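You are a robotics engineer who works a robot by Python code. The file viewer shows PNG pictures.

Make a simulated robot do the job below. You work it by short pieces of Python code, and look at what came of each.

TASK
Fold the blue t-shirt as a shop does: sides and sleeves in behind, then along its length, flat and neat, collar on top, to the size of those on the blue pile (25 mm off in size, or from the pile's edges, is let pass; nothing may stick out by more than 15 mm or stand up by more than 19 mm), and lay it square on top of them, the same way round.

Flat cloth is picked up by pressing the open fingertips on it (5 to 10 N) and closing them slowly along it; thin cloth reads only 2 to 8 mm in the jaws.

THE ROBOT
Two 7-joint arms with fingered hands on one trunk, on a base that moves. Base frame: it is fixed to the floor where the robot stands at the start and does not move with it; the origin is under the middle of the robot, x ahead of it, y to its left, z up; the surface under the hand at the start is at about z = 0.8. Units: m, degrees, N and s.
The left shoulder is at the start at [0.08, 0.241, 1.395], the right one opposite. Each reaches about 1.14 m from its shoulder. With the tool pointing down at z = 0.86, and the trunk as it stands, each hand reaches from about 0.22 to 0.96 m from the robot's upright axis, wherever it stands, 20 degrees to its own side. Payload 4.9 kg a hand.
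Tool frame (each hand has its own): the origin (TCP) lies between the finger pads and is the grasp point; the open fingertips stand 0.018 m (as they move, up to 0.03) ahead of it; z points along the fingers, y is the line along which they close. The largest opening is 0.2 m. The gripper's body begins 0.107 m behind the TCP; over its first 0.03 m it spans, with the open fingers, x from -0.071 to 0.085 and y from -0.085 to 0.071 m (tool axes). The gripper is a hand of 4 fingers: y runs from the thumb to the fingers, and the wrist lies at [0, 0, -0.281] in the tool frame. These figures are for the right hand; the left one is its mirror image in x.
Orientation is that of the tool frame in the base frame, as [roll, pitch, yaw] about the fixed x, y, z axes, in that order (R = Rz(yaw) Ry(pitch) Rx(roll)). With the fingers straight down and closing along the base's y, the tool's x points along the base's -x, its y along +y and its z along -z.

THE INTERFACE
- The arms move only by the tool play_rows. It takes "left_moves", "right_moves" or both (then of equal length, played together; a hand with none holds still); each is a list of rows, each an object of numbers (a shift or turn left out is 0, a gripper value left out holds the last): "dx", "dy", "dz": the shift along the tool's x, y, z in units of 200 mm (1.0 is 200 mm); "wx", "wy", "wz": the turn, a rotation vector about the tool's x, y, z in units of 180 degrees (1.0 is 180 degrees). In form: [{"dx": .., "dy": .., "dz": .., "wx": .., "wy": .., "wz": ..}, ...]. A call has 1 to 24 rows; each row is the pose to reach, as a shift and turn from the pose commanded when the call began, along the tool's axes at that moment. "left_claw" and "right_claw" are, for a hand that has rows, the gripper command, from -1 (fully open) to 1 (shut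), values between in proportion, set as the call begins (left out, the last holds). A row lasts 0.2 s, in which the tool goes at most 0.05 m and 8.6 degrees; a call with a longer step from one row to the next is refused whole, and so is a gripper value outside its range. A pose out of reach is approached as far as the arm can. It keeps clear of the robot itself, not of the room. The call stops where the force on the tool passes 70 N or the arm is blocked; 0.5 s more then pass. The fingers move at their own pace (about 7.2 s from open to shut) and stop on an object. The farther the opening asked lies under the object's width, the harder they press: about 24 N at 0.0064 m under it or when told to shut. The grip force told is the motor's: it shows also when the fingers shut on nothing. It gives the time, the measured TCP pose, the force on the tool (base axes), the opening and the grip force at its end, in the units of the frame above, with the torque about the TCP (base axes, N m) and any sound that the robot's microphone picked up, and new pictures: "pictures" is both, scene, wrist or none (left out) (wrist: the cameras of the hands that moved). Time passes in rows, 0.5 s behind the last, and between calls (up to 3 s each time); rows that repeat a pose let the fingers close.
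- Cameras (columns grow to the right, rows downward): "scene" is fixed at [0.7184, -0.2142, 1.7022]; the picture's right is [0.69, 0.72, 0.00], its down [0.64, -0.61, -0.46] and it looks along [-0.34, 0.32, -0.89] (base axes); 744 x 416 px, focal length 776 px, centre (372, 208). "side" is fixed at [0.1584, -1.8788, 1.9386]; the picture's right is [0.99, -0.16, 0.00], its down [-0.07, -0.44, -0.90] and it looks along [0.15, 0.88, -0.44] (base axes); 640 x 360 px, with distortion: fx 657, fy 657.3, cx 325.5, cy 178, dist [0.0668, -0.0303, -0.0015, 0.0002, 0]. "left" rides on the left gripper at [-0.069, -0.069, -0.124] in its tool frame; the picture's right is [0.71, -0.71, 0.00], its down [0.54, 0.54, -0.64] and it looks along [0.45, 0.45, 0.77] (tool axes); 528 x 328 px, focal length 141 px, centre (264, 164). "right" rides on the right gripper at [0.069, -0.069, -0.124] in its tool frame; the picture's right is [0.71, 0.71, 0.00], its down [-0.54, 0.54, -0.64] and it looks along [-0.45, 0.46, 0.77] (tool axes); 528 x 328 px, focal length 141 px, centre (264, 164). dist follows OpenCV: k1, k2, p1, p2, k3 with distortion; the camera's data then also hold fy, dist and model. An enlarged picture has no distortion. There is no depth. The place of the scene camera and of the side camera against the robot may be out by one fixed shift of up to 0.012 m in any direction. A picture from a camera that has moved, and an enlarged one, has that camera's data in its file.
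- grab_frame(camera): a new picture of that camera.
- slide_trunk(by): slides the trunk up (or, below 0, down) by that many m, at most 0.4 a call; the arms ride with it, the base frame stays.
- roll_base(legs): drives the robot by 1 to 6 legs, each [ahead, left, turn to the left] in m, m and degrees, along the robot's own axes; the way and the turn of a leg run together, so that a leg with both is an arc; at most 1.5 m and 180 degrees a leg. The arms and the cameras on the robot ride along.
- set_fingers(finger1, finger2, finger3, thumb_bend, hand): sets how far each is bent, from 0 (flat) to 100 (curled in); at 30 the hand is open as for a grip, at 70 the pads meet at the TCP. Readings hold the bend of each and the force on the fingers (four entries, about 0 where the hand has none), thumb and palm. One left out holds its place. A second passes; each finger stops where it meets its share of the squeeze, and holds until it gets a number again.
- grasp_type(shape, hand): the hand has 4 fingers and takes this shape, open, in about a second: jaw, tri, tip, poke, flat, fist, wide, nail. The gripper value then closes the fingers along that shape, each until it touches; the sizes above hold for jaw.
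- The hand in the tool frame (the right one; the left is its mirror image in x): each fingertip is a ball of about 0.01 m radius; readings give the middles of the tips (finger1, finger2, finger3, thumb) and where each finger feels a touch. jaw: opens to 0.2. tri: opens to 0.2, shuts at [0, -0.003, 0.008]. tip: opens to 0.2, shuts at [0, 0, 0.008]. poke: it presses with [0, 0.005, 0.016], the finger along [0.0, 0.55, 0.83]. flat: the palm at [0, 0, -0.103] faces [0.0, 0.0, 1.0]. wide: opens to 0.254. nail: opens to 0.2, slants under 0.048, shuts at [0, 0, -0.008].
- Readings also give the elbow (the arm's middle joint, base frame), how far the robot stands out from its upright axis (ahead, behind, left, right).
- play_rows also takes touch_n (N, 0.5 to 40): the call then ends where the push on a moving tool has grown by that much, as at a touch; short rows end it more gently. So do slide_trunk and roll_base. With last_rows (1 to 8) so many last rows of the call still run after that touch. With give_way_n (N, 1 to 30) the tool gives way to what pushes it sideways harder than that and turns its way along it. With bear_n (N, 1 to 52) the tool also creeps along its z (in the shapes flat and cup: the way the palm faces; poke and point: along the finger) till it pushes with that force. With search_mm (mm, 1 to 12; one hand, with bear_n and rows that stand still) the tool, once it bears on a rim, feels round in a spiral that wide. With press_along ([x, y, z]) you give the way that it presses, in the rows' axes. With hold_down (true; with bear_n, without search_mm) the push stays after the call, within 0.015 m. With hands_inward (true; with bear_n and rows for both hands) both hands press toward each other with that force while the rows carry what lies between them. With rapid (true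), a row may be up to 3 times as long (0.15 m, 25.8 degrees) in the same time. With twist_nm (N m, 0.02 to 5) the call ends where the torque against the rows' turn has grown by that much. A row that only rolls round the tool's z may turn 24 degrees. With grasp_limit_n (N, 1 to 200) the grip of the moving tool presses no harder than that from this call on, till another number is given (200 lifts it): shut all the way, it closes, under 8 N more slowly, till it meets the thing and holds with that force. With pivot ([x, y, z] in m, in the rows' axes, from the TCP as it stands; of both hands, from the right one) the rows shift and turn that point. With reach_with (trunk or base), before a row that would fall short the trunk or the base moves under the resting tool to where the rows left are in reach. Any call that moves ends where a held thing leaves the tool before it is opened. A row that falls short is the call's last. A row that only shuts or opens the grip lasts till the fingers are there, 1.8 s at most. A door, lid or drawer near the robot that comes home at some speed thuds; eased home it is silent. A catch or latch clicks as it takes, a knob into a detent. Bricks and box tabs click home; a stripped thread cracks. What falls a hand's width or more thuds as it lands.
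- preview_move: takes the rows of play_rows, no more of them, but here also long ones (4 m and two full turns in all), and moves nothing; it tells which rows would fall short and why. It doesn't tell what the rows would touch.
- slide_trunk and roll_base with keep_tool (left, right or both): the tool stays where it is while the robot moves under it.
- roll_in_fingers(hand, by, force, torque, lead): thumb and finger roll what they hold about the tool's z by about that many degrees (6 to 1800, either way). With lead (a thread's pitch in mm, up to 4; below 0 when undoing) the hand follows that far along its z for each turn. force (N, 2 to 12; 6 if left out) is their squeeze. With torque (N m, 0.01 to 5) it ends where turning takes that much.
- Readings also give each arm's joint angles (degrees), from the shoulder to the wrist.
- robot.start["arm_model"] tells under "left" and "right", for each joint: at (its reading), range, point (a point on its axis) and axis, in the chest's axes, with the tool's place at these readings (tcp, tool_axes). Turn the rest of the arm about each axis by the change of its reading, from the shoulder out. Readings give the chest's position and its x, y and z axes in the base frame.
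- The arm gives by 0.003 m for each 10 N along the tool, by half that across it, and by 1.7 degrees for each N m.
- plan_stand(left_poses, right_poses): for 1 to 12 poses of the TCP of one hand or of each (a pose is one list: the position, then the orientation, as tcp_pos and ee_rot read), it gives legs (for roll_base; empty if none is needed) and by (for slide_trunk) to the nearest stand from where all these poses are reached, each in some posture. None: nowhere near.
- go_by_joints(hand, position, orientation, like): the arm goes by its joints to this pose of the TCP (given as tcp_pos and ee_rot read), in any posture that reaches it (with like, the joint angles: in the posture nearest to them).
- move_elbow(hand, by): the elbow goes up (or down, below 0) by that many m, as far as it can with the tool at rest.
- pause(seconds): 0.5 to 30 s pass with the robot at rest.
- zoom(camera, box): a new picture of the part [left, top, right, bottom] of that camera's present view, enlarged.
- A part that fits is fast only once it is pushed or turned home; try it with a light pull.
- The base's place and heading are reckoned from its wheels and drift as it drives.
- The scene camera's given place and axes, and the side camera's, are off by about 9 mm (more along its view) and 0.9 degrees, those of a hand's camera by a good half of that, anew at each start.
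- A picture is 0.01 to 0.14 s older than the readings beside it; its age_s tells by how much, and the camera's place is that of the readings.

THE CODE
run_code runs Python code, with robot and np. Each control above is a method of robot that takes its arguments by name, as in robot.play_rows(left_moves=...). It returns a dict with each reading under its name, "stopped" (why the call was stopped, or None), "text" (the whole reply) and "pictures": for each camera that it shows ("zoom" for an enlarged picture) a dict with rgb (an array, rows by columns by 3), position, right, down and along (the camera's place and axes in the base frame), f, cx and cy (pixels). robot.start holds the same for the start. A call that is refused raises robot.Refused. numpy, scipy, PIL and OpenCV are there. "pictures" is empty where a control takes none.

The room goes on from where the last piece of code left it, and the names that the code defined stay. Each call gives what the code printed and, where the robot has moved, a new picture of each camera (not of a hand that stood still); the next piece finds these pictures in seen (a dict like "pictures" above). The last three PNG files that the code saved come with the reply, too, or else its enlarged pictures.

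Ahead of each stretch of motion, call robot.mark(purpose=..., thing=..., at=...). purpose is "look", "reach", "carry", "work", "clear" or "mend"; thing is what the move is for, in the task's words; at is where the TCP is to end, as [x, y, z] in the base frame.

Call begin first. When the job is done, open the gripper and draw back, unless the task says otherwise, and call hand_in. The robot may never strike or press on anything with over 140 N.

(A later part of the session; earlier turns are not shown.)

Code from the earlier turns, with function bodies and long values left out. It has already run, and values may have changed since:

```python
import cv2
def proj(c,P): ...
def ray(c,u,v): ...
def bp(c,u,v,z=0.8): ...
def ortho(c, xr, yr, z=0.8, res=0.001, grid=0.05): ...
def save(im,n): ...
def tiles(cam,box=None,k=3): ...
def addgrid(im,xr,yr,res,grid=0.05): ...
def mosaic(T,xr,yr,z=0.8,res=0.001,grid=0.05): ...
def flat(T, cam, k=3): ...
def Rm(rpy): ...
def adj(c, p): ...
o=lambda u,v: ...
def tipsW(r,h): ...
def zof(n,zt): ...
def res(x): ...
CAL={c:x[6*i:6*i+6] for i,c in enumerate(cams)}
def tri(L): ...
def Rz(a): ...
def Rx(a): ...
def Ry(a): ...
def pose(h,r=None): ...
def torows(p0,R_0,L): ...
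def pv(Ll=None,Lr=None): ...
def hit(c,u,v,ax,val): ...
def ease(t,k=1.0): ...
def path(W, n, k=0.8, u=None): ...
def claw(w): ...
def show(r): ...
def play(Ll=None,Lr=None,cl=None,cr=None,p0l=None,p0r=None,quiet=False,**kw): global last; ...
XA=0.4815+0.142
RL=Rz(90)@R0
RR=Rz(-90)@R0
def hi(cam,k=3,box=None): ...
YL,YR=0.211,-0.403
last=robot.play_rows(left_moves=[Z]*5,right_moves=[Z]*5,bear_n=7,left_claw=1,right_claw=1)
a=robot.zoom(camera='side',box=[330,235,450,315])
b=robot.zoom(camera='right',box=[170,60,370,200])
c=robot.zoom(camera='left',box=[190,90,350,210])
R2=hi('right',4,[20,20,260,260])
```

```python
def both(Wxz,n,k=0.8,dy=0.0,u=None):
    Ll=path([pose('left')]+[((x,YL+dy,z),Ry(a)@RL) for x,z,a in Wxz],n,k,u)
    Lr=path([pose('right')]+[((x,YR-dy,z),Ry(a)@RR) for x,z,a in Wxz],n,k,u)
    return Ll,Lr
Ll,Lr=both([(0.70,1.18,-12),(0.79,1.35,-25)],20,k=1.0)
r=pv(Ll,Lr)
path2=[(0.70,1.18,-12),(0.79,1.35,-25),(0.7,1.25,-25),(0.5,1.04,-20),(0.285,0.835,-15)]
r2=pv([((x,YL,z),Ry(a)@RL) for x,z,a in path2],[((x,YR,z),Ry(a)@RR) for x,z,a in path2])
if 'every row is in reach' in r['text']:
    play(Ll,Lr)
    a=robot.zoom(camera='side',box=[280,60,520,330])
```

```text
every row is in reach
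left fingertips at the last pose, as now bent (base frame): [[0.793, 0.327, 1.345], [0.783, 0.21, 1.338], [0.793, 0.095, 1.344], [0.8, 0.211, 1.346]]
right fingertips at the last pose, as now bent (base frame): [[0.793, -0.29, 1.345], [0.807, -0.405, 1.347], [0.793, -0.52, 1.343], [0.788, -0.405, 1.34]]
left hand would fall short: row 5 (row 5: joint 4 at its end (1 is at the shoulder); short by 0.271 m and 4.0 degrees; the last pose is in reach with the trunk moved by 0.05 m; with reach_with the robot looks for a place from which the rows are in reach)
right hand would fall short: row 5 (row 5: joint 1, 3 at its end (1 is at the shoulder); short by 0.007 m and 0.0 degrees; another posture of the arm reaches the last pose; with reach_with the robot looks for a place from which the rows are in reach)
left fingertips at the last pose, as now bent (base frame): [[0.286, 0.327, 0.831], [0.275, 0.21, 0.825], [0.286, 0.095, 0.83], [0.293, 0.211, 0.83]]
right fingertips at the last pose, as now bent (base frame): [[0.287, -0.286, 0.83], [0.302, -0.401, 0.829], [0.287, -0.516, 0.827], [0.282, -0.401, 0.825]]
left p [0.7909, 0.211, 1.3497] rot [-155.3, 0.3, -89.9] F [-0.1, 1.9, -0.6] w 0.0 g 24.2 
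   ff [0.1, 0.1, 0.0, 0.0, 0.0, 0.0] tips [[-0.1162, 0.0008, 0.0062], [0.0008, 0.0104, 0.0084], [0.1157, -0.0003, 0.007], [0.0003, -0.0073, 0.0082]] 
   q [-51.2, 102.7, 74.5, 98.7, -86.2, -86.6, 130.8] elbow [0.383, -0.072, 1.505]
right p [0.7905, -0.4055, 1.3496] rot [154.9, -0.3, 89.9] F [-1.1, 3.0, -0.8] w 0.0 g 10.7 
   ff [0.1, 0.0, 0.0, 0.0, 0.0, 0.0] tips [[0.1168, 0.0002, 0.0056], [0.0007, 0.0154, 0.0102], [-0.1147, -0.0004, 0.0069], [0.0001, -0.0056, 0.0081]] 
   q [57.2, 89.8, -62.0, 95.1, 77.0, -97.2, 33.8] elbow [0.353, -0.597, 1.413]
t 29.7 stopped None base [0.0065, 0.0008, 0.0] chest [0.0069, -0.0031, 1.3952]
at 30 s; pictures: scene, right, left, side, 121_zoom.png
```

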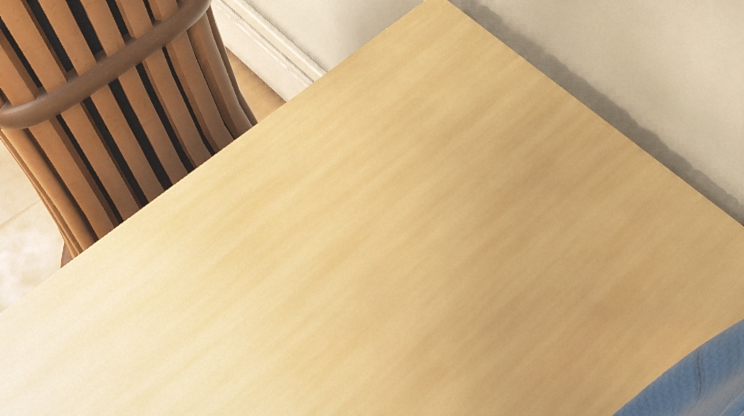

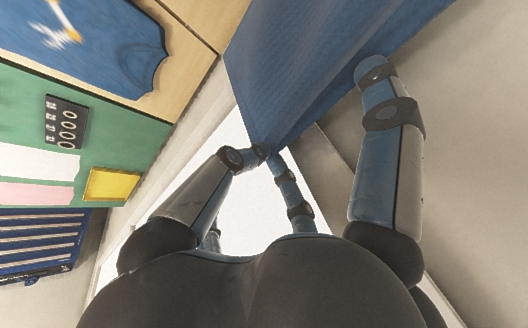

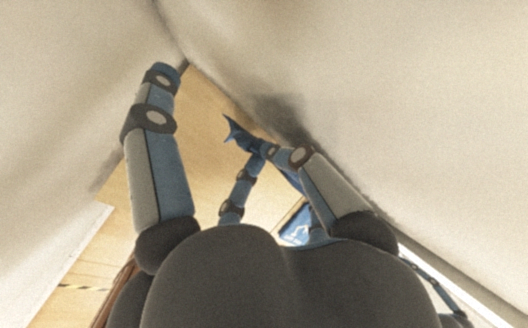

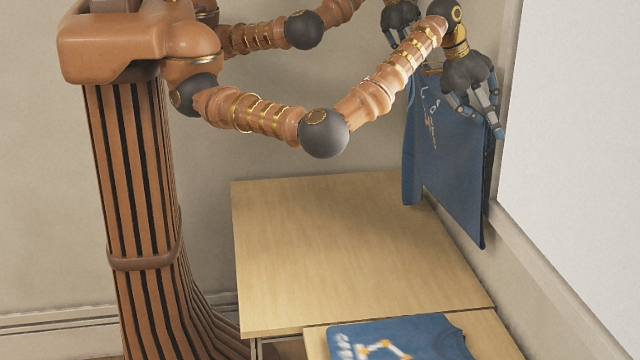

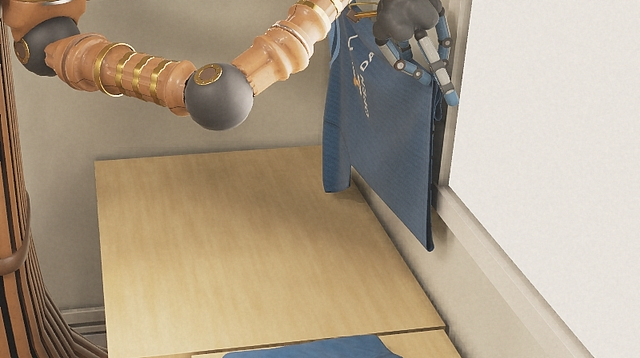

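```python
a=robot.zoom(camera='side',box=[370,130,500,260])['pictures']['zoom']
c=adj(a,CAL['side'])
for p in [(0.79,0.107,0.80),(0.79,0.107,0.83),(0.79,0.107,0.86),(0.79,-0.42,0.95),(0.79,-0.42,0.98)]: print(p,np.round(proj(c,np.array(p))))
for aend,xe in ((0,0.285),(-8,0.285),(0,0.30),(-10,0.30)):
    Ll,Lr=both([(0.76,1.315,-24),(0.53,1.08,-14),(xe,0.835,aend)],24,k=0.7)
    print(aend,xe); r=robot.preview_move(left_moves=torows(*pose('left'),Ll),right_moves=torows(*pose('right'),Lr)); print(r['text'].split('left fingertips')[0])
```

```text
(0.79, 0.107, 0.8) [255. 220.]
(0.79, 0.107, 0.83) [256. 199.]
(0.79, 0.107, 0.86) [258. 179.]
(0.79, -0.42, 0.95) [409. 341.]
(0.79, -0.42, 0.98) [412. 315.]
0 0.285
every row is in reach

-8 0.285
left hand would fall short: row 17, 18, 19, 20, 21, 22, 23, 24 (row 17: joint 4 at its end (1 is at the shoulder); short by 0.035 m and 0.0 degrees; another posture of the arm reaches the last pose; with reach_with the robot looks for a place from which the rows are in reach)

0 0.3
every row is in reach

-10 0.3
left hand would fall short: row 17, 18, 19, 20, 21, 22, 23 (row 17: joint 4 at its end (1 is at the shoulder); short by 0.024 m and 0.0 degrees; another posture of the arm reaches the last pose; with reach_with the robot looks for a place from which the rows are in reach)
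at 33 s; pictures: scene, side, 123_zoom.png
```

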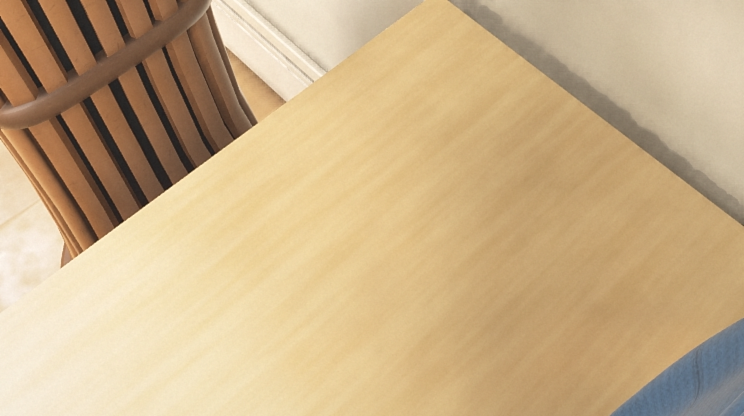

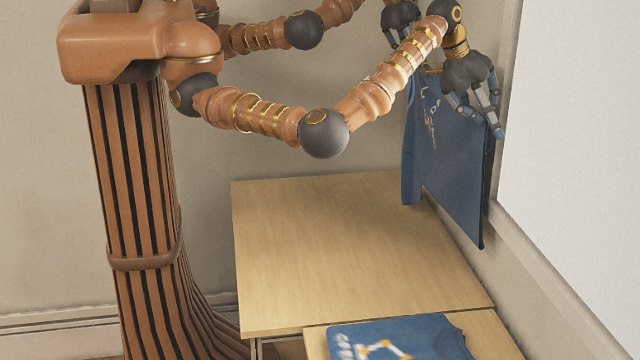

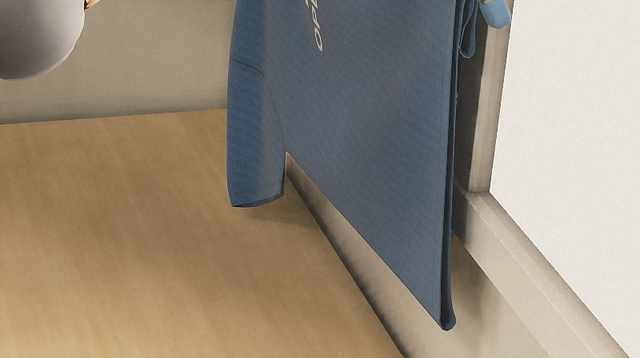

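```python
robot.mark(purpose='work',thing='blue t-shirt: lay it face down with the first side and sleeve folded in',at=[0.27,YL,0.83])
Ll,Lr=both([(0.775,1.325,-24),(0.70,1.258,-19),(0.635,1.192,-14),(0.56,1.117,-9)],16,k=0.6)
play(Ll,Lr)
a=robot.zoom(camera='side',box=[280,130,500,300])
```

```text
left p [0.5604, 0.2096, 1.1165] rot [-170.8, -0.1, -90.2] F [0.0, -0.7, 1.2] w 0.0 g 24.1 
   ff [0.0, 0.0, 0.1, 0.0, 0.0, 0.1] tips [[-0.1162, 0.0008, 0.0062], [0.0012, 0.0119, 0.0076], [0.1157, -0.0003, 0.007], [0.0003, -0.0073, 0.0082]] 
   q [-65.0, 89.9, 89.9, 131.3, -81.3, -86.6, 113.3] elbow [0.306, -0.147, 1.394]
right p [0.5597, -0.4031, 1.1174] rot [170.9, -0.1, 90.1] F [0.0, 3.2, -0.7] w 0.0 g 10.9 
   ff [0.0, 0.0, 0.1, 0.1, 0.1, 0.0] tips [[0.1129, -0.0002, 0.0066], [0.0007, 0.0154, 0.0102], [-0.1144, -0.0004, 0.0069], [0.0001, -0.0056, 0.0081]] 
   q [79.2, 78.9, -83.0, 127.0, 78.4, -95.8, 45.5] elbow [0.203, -0.665, 1.314]
t 37.0 stopped None base [0.0065, 0.0008, 0.0] chest [0.005, -0.004, 1.3946]
at 37 s; pictures: scene, right, left, side, 130_zoom.png
```

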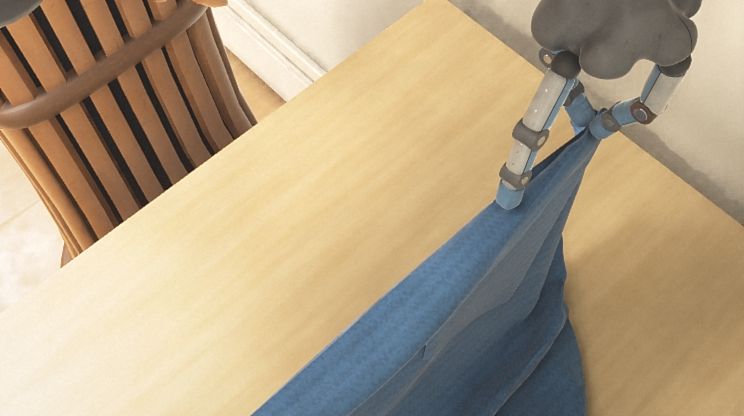

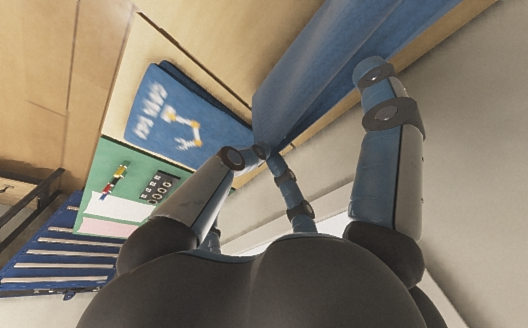

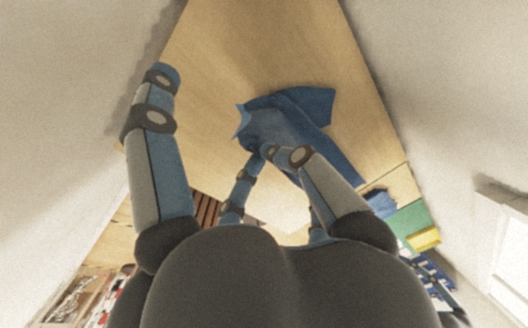

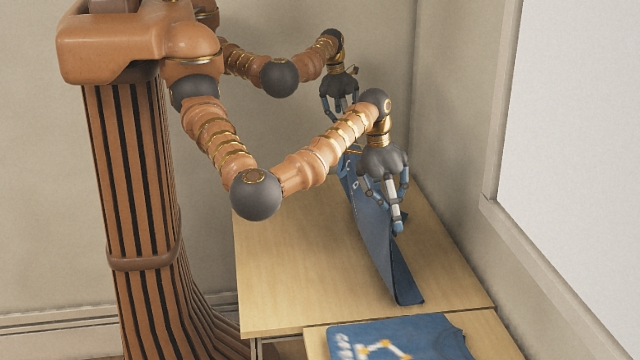

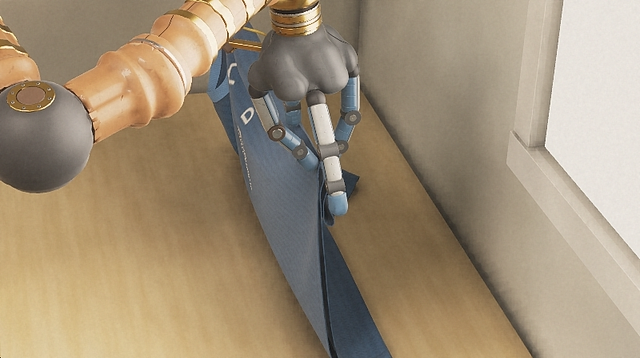

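```python
a=robot.zoom(camera='left',box=[200,70,360,190])
b=robot.zoom(camera='side',box=[310,130,430,230])
R3=hi('right',4,[100,40,280,200])
```

```text
at 41 s; pictures: 137_zoom.png, 138_zoom.png, 139_zoom.png
```

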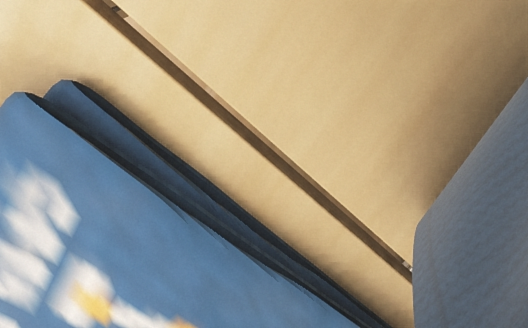

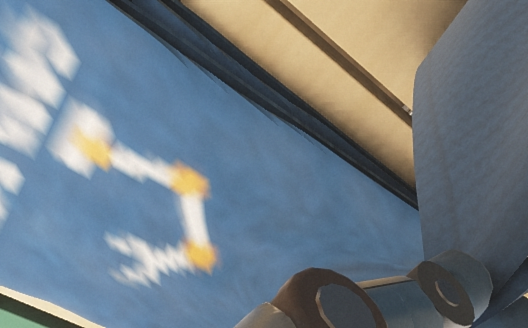

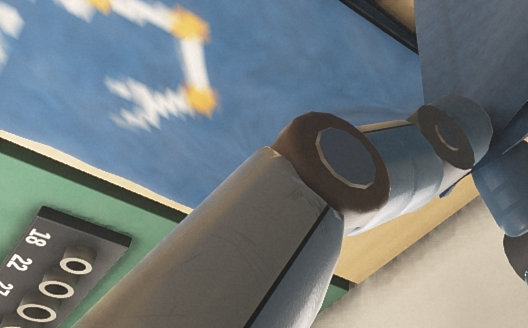

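```python
save(cv2.resize(a['pictures']['zoom']['rgb'],None,fx=2,fy=2),'a.png')
save(b['pictures']['zoom']['rgb'],'b.png')
save(ortho(R3,(0.3,0.85),(-0.9,-0.42),z=0.835,res=0.0006),'p2.png')
```

```text
at 41 s; pictures: a.png, b.png, p2.png
```

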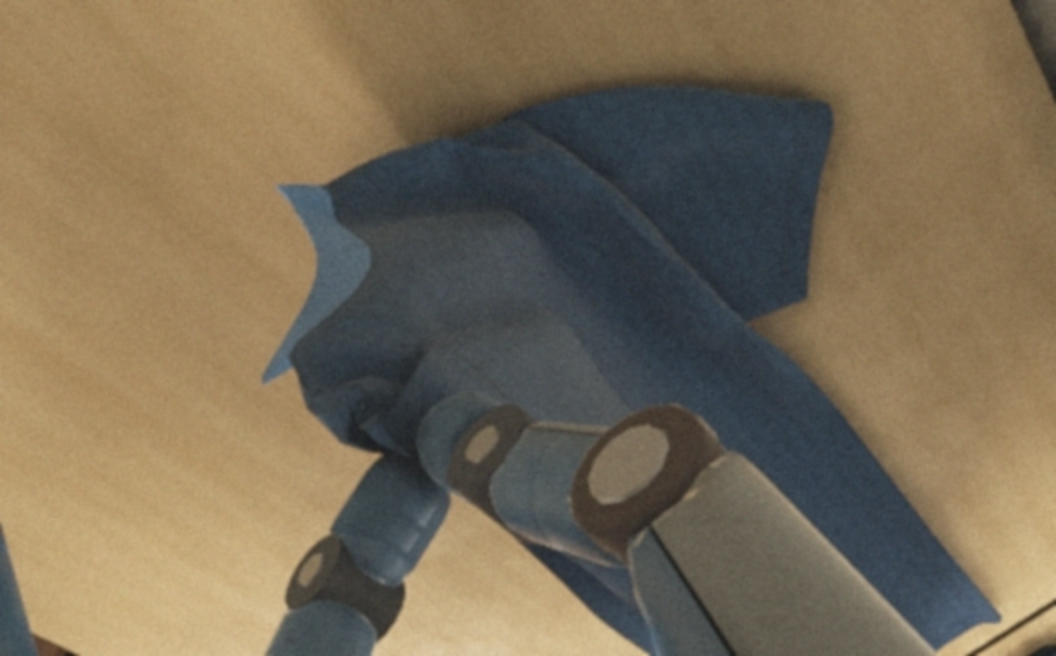

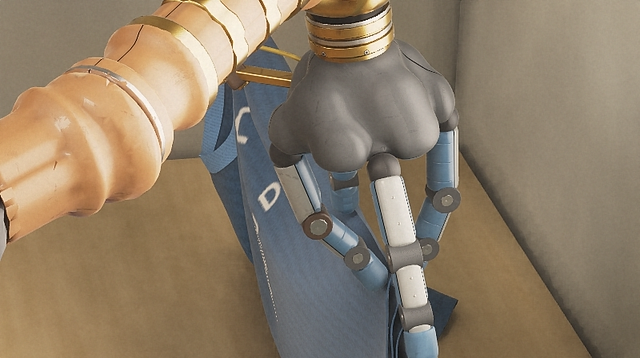

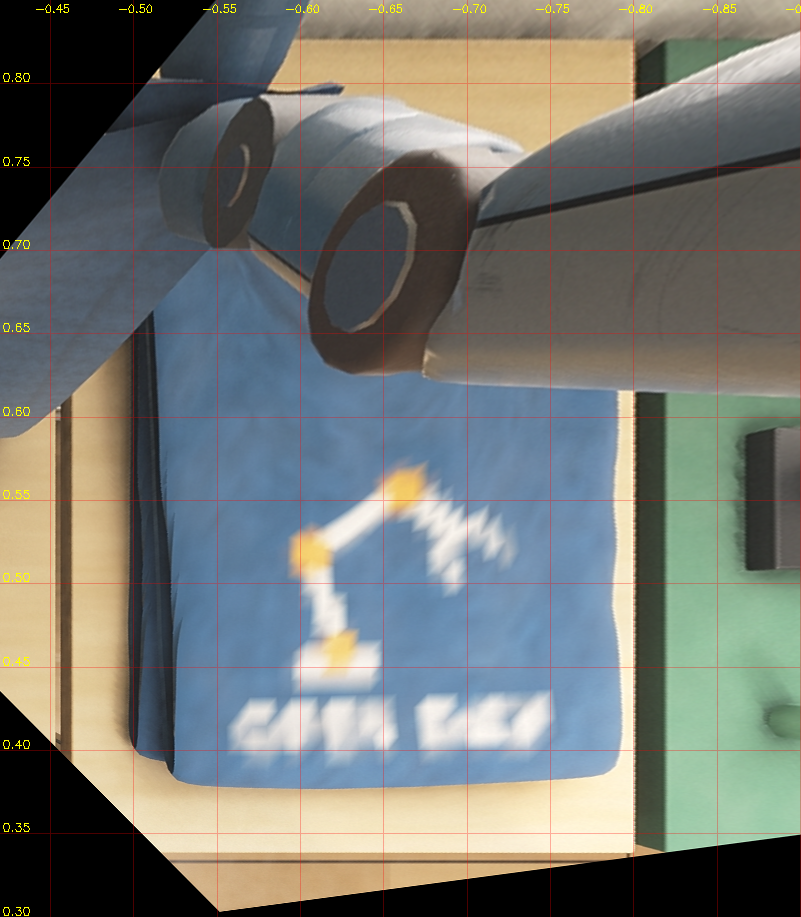

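```python
Ll,Lr=both([(0.45,1.008,-3),(0.32,0.882,0),(0.268,0.838,0)],18,k=0.8)
r=robot.preview_move(left_moves=torows(*pose('left'),Ll),right_moves=torows(*pose('right'),Lr)); print(r['text'].split('left fingertips')[0])
if 'every row is in reach' in r['text']:
    play(Ll,Lr)
```

```text
every row is in reach

left p [0.268, 0.2098, 0.8383] rot [-179.9, 0.0, -90.0] F [-0.1, 0.8, 0.7] w 0.0 g 23.6 
   ff [0.1, 0.0, 0.0, 0.1, 0.1, 0.0] tips [[-0.1162, 0.0008, 0.0062], [0.0012, 0.0119, 0.0076], [0.1157, -0.0003, 0.007], [0.0003, -0.0073, 0.0082]] 
   q [-82.6, 73.2, 144.1, 145.9, -34.8, -78.8, 102.3] elbow [0.158, -0.171, 1.233]
right p [0.2672, -0.4018, 0.8396] rot [-179.7, 0.1, 90.0] F [-0.7, 2.5, -1.8] w 0.0 g 10.8 
   ff [0.1, 0.0, 0.1, 0.0, 0.1, 0.1] tips [[0.1158, -0.0003, 0.0067], [0.0007, 0.0154, 0.0102], [-0.1163, -0.0003, 0.0071], [0.0001, -0.0056, 0.0081]] 
   q [98.7, 84.7, -141.2, 141.1, 43.3, -65.8, 55.7] elbow [0.039, -0.682, 1.321]
t 48.1 stopped None base [0.0065, 0.0008, 0.0] chest [0.0026, -0.004, 1.3944]
at 48 s; pictures: scene, right, left, side
```

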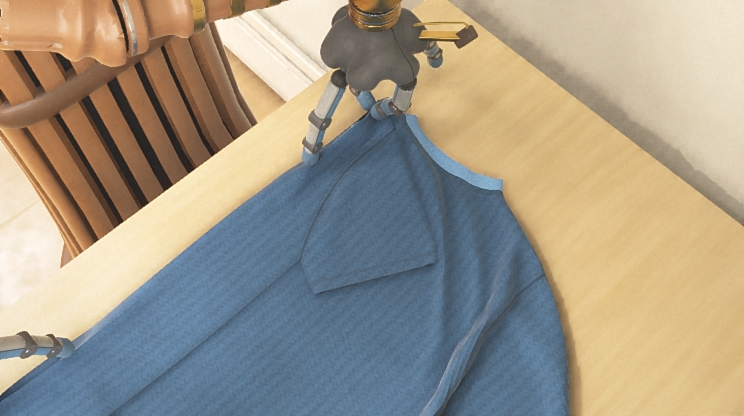

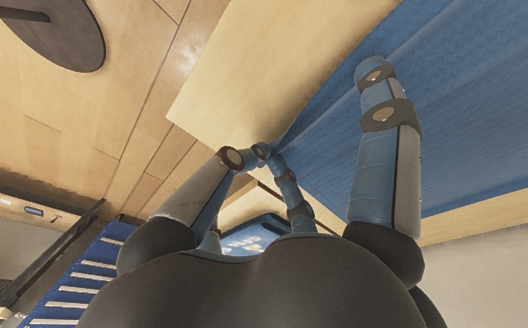

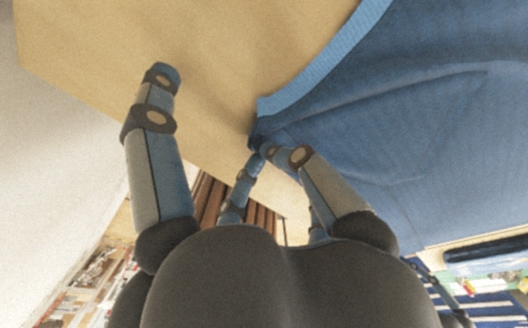

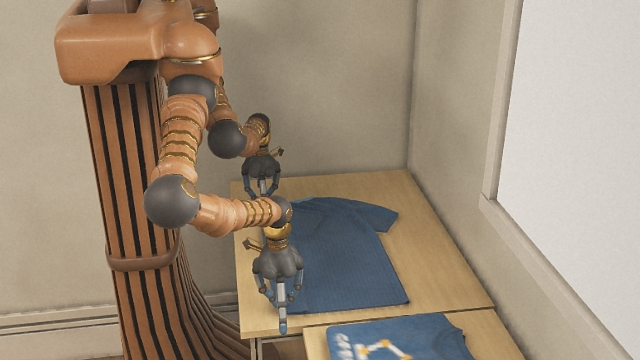

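```python
def look(xr=(0.15,0.88),yr=(-0.5,0.4),z=0.803,res=0.0008,cams=('scene','side')):
    out={}
    for i,c in enumerate(cams):
        if c=='scene': out[c]=hi('scene',2)
        elif c=='side': out[c]=hi('side',4,[210,160,500,360])
        else: out[c]=hi(c,3)
        save(ortho(out[c],xr,yr,z=z,res=res),'o_%s.png'%c)
    return out
V=look()
save(V['side']['rgb'][640:,840:2000],'h_side.png')
```

```text
at 48 s; pictures: o_scene.png, o_side.png, h_side.png
```

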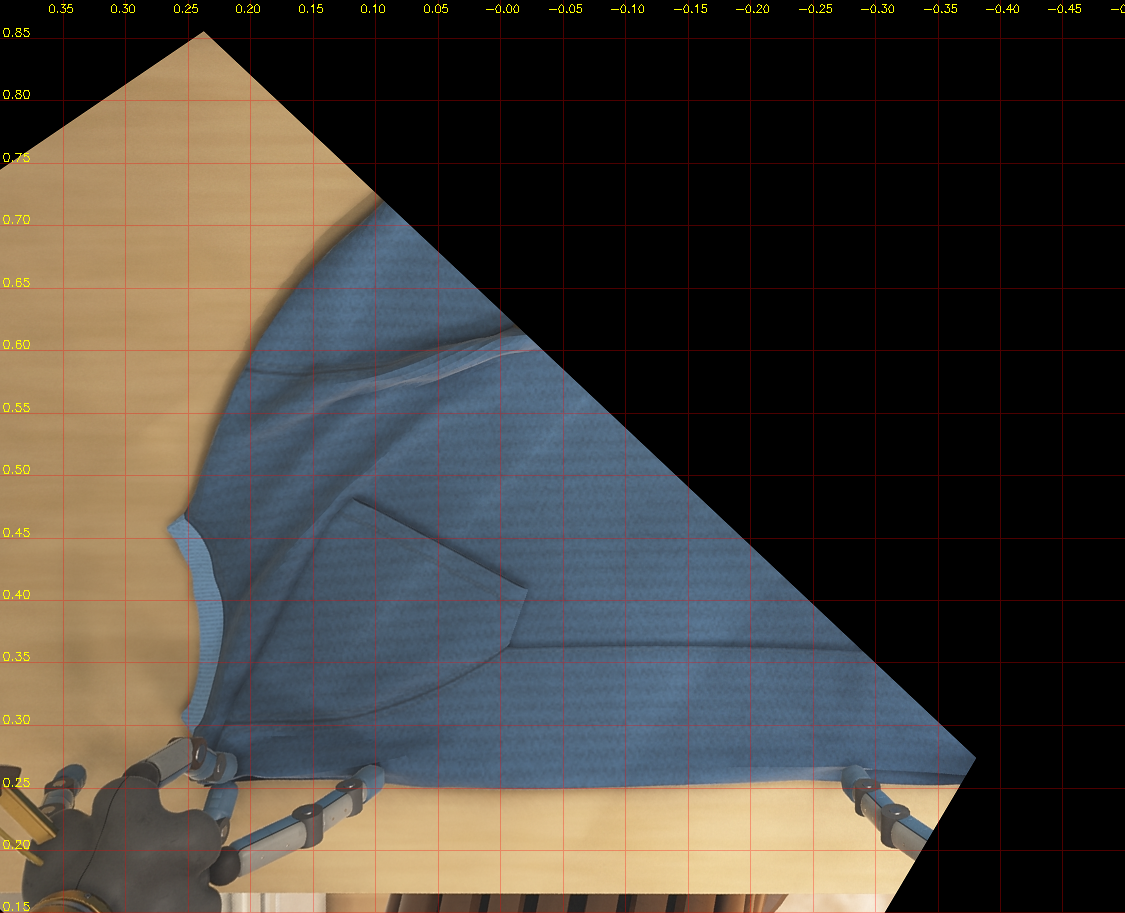

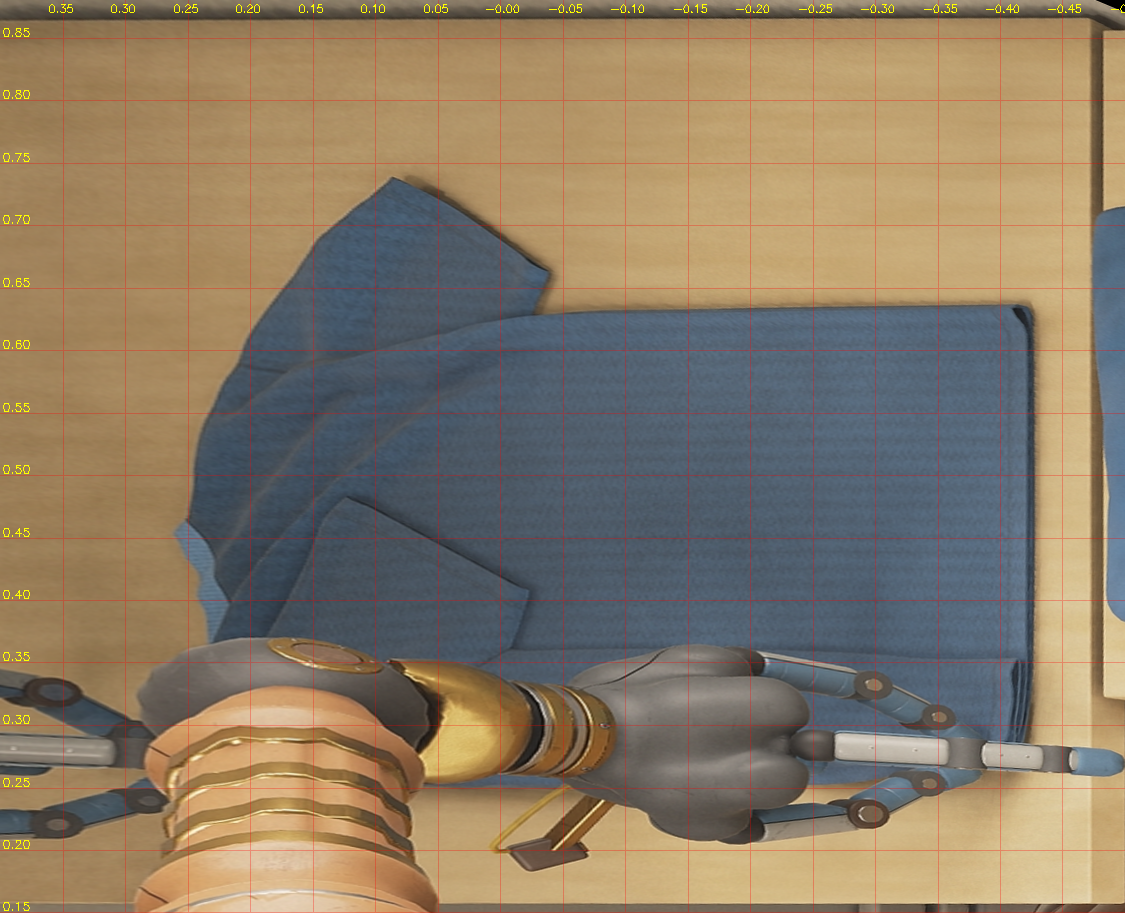

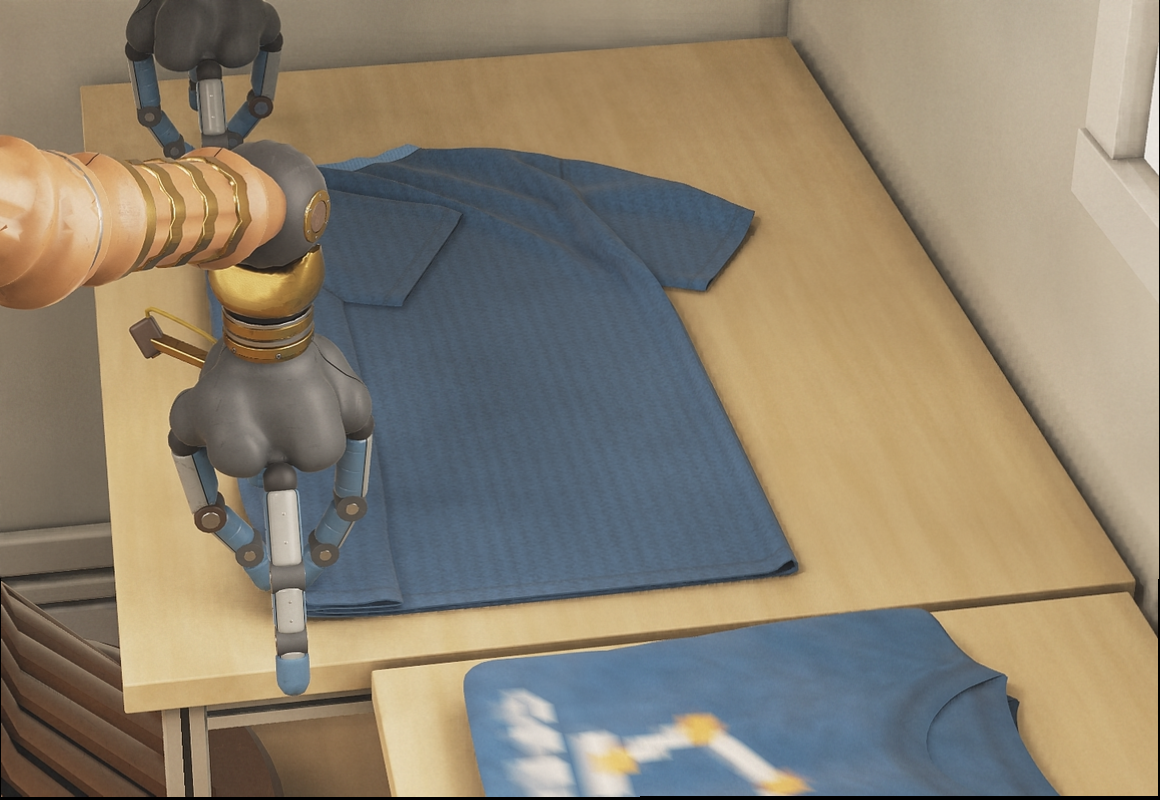

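```python
robot.mark(purpose='clear',thing='blue t-shirt: let go of the first fold',at=[0.30,YL,0.93])
def seq(y,R): 
    return [((0.2665,y,0.834),R),((0.265,y,0.831),R)]+[((0.265,y,0.831),R)]*3
play(seq(YL,RL),seq(YR,RR),claw(0.04),claw(0.04),quiet=True); print(last['left_width'],last['right_width'],last['time'])
Ll=path([pose('left'),((0.272,YL,0.88),RL),((0.36,YL-0.02,0.96),RL)],9); Lr=path([pose('right'),((0.272,YR,0.88),RR),((0.36,YR,0.96),RR)],9)
play(Ll,Lr)
V=look()
save(V['side']['rgb'][640:,840:2000],'h_side.png')
```

```text
0.0403 0.0413 49.3
left p [0.2673, 0.2112, 0.8469] rot [179.6, -0.3, -90.0] F [0.2, 1.3, 0.0] w 0.0396 g 0.1 
   ff [0.1, 0.0, 0.0, 0.0, 0.0, 0.0] tips [[-0.1459, 0.0002, -0.0131], [-0.0001, 0.0304, 0.0077], [0.1461, -0.0006, -0.0138], [0.0005, -0.03, 0.0084]] 
   q [-81.8, 73.7, 143.0, 146.8, -36.1, -79.8, 101.5] elbow [0.164, -0.171, 1.237]
right p [0.2671, -0.4032, 0.8567] rot [180.0, -0.3, 90.0] F [1.5, 1.0, -0.7] w 0.0413 g 0.0 
   ff [0.1, 0.1, 0.0, 0.0, 0.0, 0.0] tips [[0.1462, -0.0005, -0.013], [-0.0001, 0.0304, 0.0076], [-0.1458, 0.0001, -0.0132], [0.0003, -0.0294, 0.0078]] 
   q [99.4, 86.6, -139.8, 142.8, 45.0, -65.4, 55.2] elbow [0.034, -0.684, 1.336]
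t 50.2 stopped None base [0.0065, 0.0008, 0.0] chest [0.0023, -0.0038, 1.3943]
at 50 s; pictures: scene, right, left, side, o_scene.png, o_side.png, h_side.png
```

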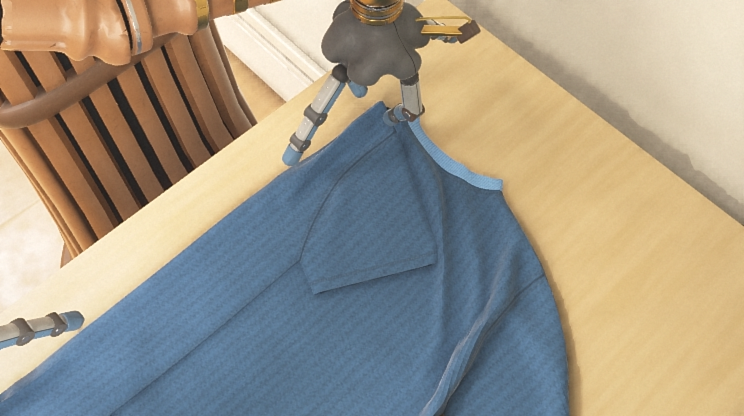

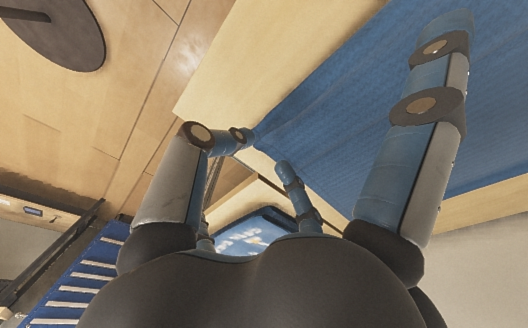

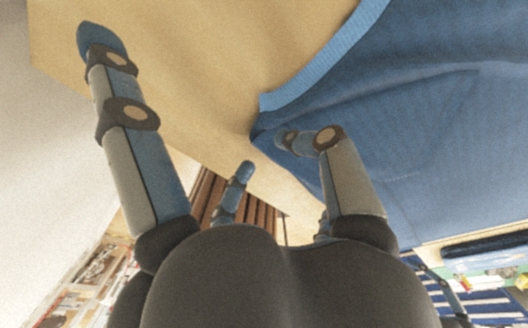

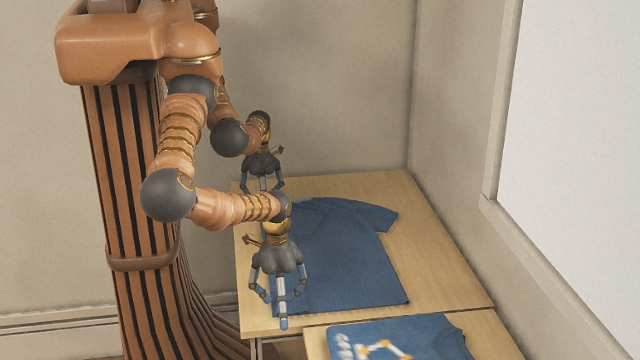

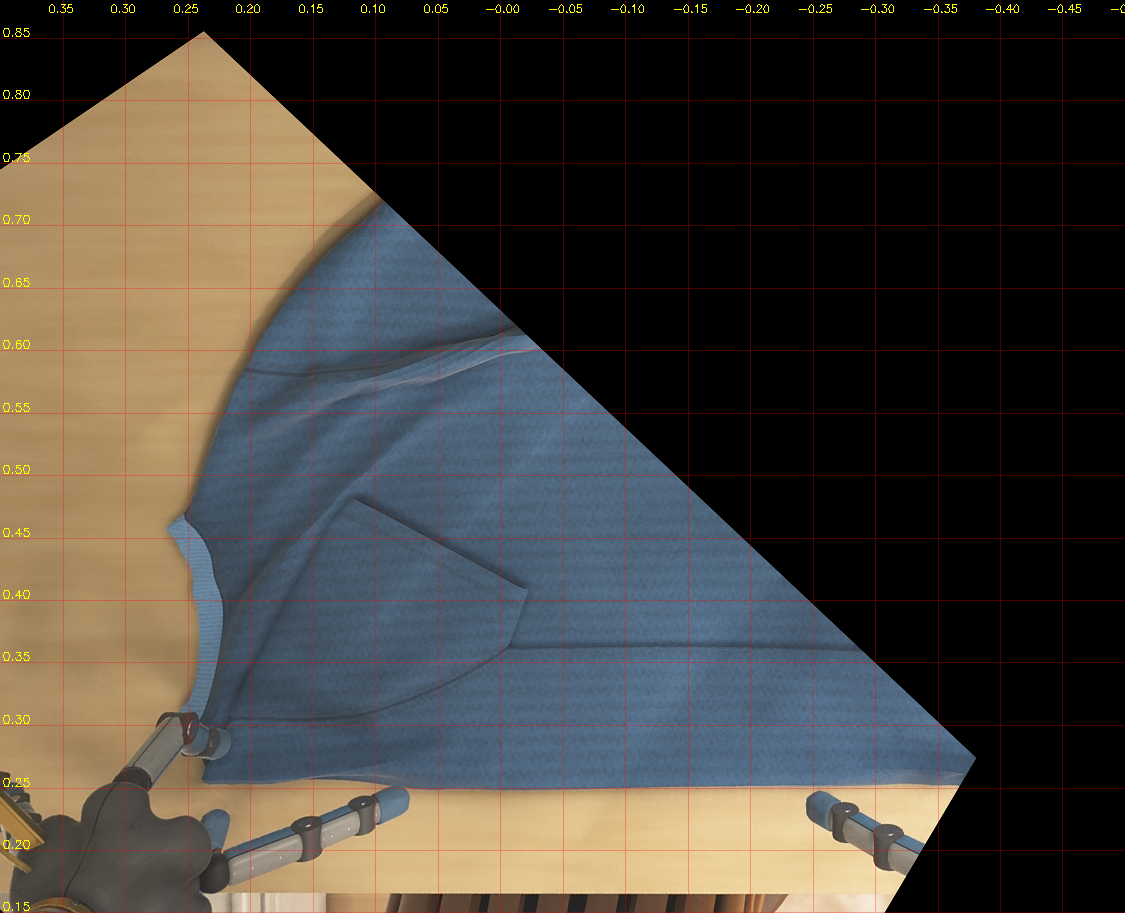

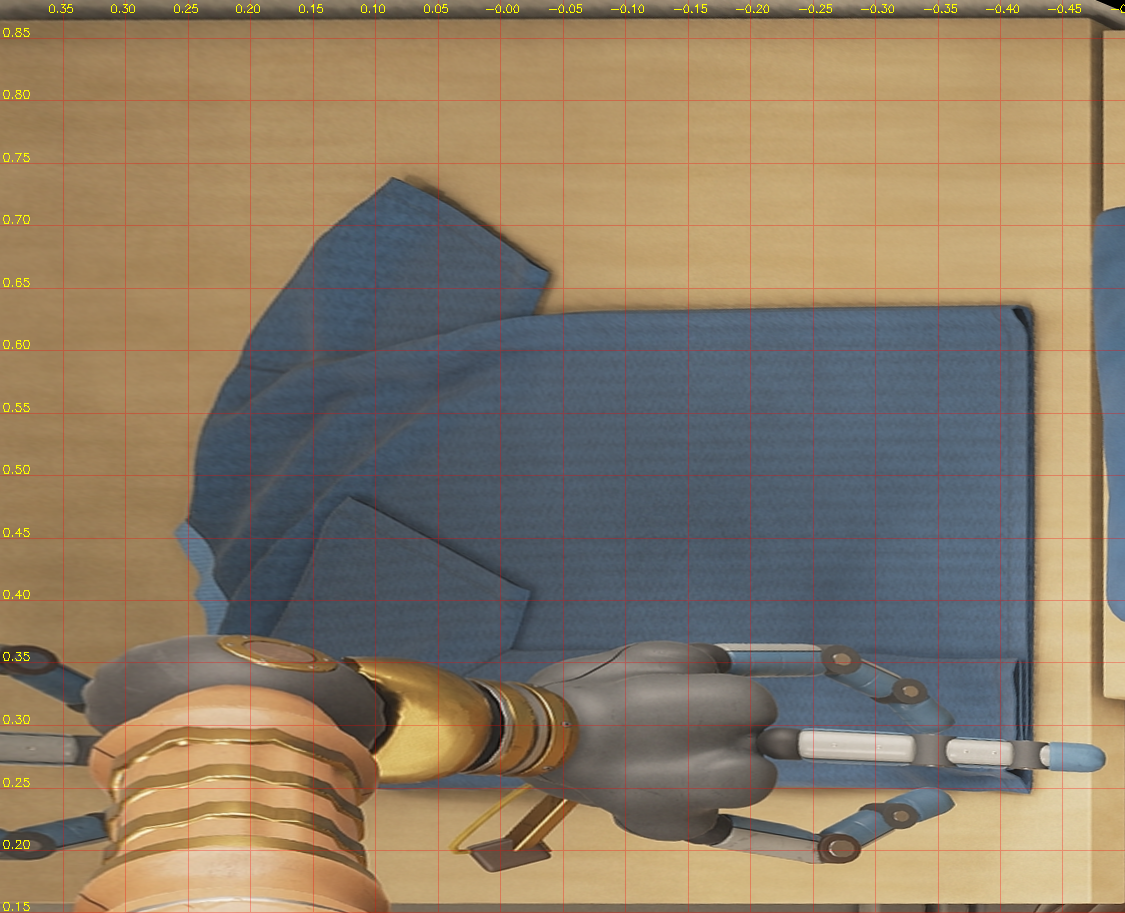

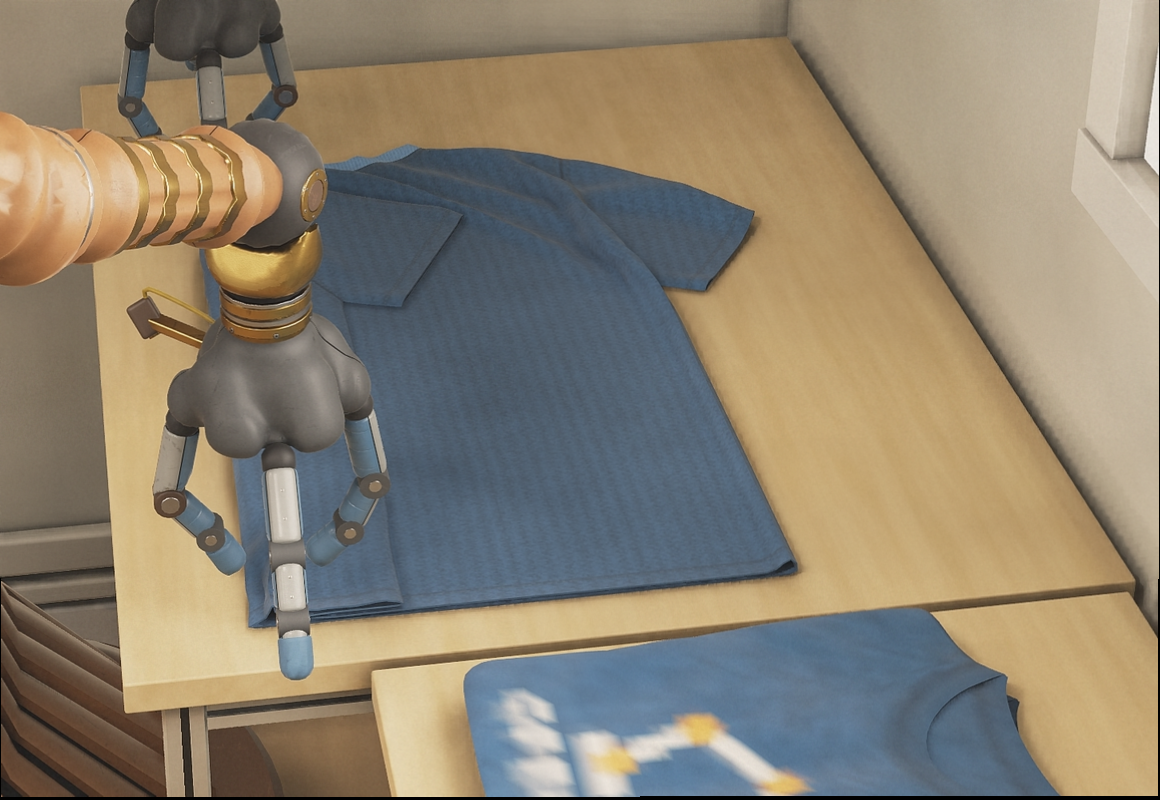

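```python
print(last['text'][-700:])
def chk(Ll=None,Lr=None):
    kw={}
    if Ll: kw['left_moves']=torows(*pose('left'),Ll)
    if Lr: kw['right_moves']=torows(*pose('right'),Lr)
    t=robot.preview_move(**kw)['text']; print(t.split('left fingertips')[0].split('right fingertips')[0]); return 'every row is in reach' in t
RRt=Rx(-5)@RR
Ll=path([pose('left'),((0.32,0.205,0.868),RL),((0.50,0.15,0.91),RL),((0.692,0.077,0.885),RL)],16)
Lr=path([pose('right'),((0.31,-0.395,0.885),RR),((0.45,-0.378,0.91),RR),((0.594,-0.374,0.885),RRt)],16)
if chk(Ll,Lr):
    robot.mark(purpose='reach',thing='blue t-shirt: second sleeve and hem corner',at=[0.692,0.077,0.82])
    play(Ll,Lr,claw(0.045),claw(0.045))
    V=look(cams=('scene','side','left'))
```

```text
shape: tip
right_bend: [0.0, 62.0, 0.0, 62.0]
right_finger forces: [0.1, 0.1, 0.0, 0.0, 0.0, 0.0]
right_fingertips: [[0.1462, -0.0005, -0.013], [-0.0001, 0.0304, 0.0076], [-0.1458, 0.0001, -0.0132], [0.0003, -0.0294, 0.0078]]
right_joint angles: [99.4, 86.6, -139.8, 142.8, 45.0, -65.4, 55.2]
right_elbow: [0.034, -0.684, 1.336]
left joints allow a turn about the tool's z of: [60.0, -80.0]
right joints allow a turn about the tool's z of: [120.0, -240.0]
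trunk travel left (down, up): [-0.412, 0.428]
robot x, y, heading: [0.0065, 0.0008, 0.0]
stands out: [0.36, 0.3, 0.37, 0.77]
chest position: [0.0023, -0.0038, 1.3943]
chest axes: [[1.0, 0.0, -0.0017], [0.0, 1.0, 0.0027], [0.0017, -0.0027, 1.0]]
every row is in reach

left p [0.6924, 0.0784, 0.8842] rot [179.8, 0.2, -90.0] F [-1.1, 0.1, 1.4] w 0.0442 g 0.2 
   ff [0.1, 0.0, 0.0, 0.0, 0.0, 0.1] tips [[-0.1459, 0.0002, -0.0131], [-0.0002, 0.0315, 0.0074], [0.1461, -0.0006, -0.0138], [0.0, -0.0315, 0.0076]] 
   q [-58.3, 79.2, 107.6, 89.8, -78.8, -72.6, 145.2] elbow [0.343, -0.11, 1.298]
right p [0.5934, -0.3741, 0.885] rot [-179.8, 5.5, 89.9] F [0.0, 0.6, 1.1] w 0.0455 g 0.0 
   ff [0.0, 0.0, 0.1, 0.1, 0.1, 0.1] tips [[0.1462, -0.0005, -0.013], [0.0, 0.0323, 0.0074], [-0.1458, 0.0001, -0.0132], [0.0005, -0.0317, 0.0078]] 
   q [62.7, 82.9, -114.5, 109.2, 70.7, -74.0, 52.1] elbow [0.316, -0.6159, 1.322]
t 53.9 stopped None base [0.0065, 0.0008, 0.0] chest [0.0065, -0.0036, 1.394]
at 54 s; pictures: scene, right, left, side, o_scene.png, o_side.png, o_left.png
```

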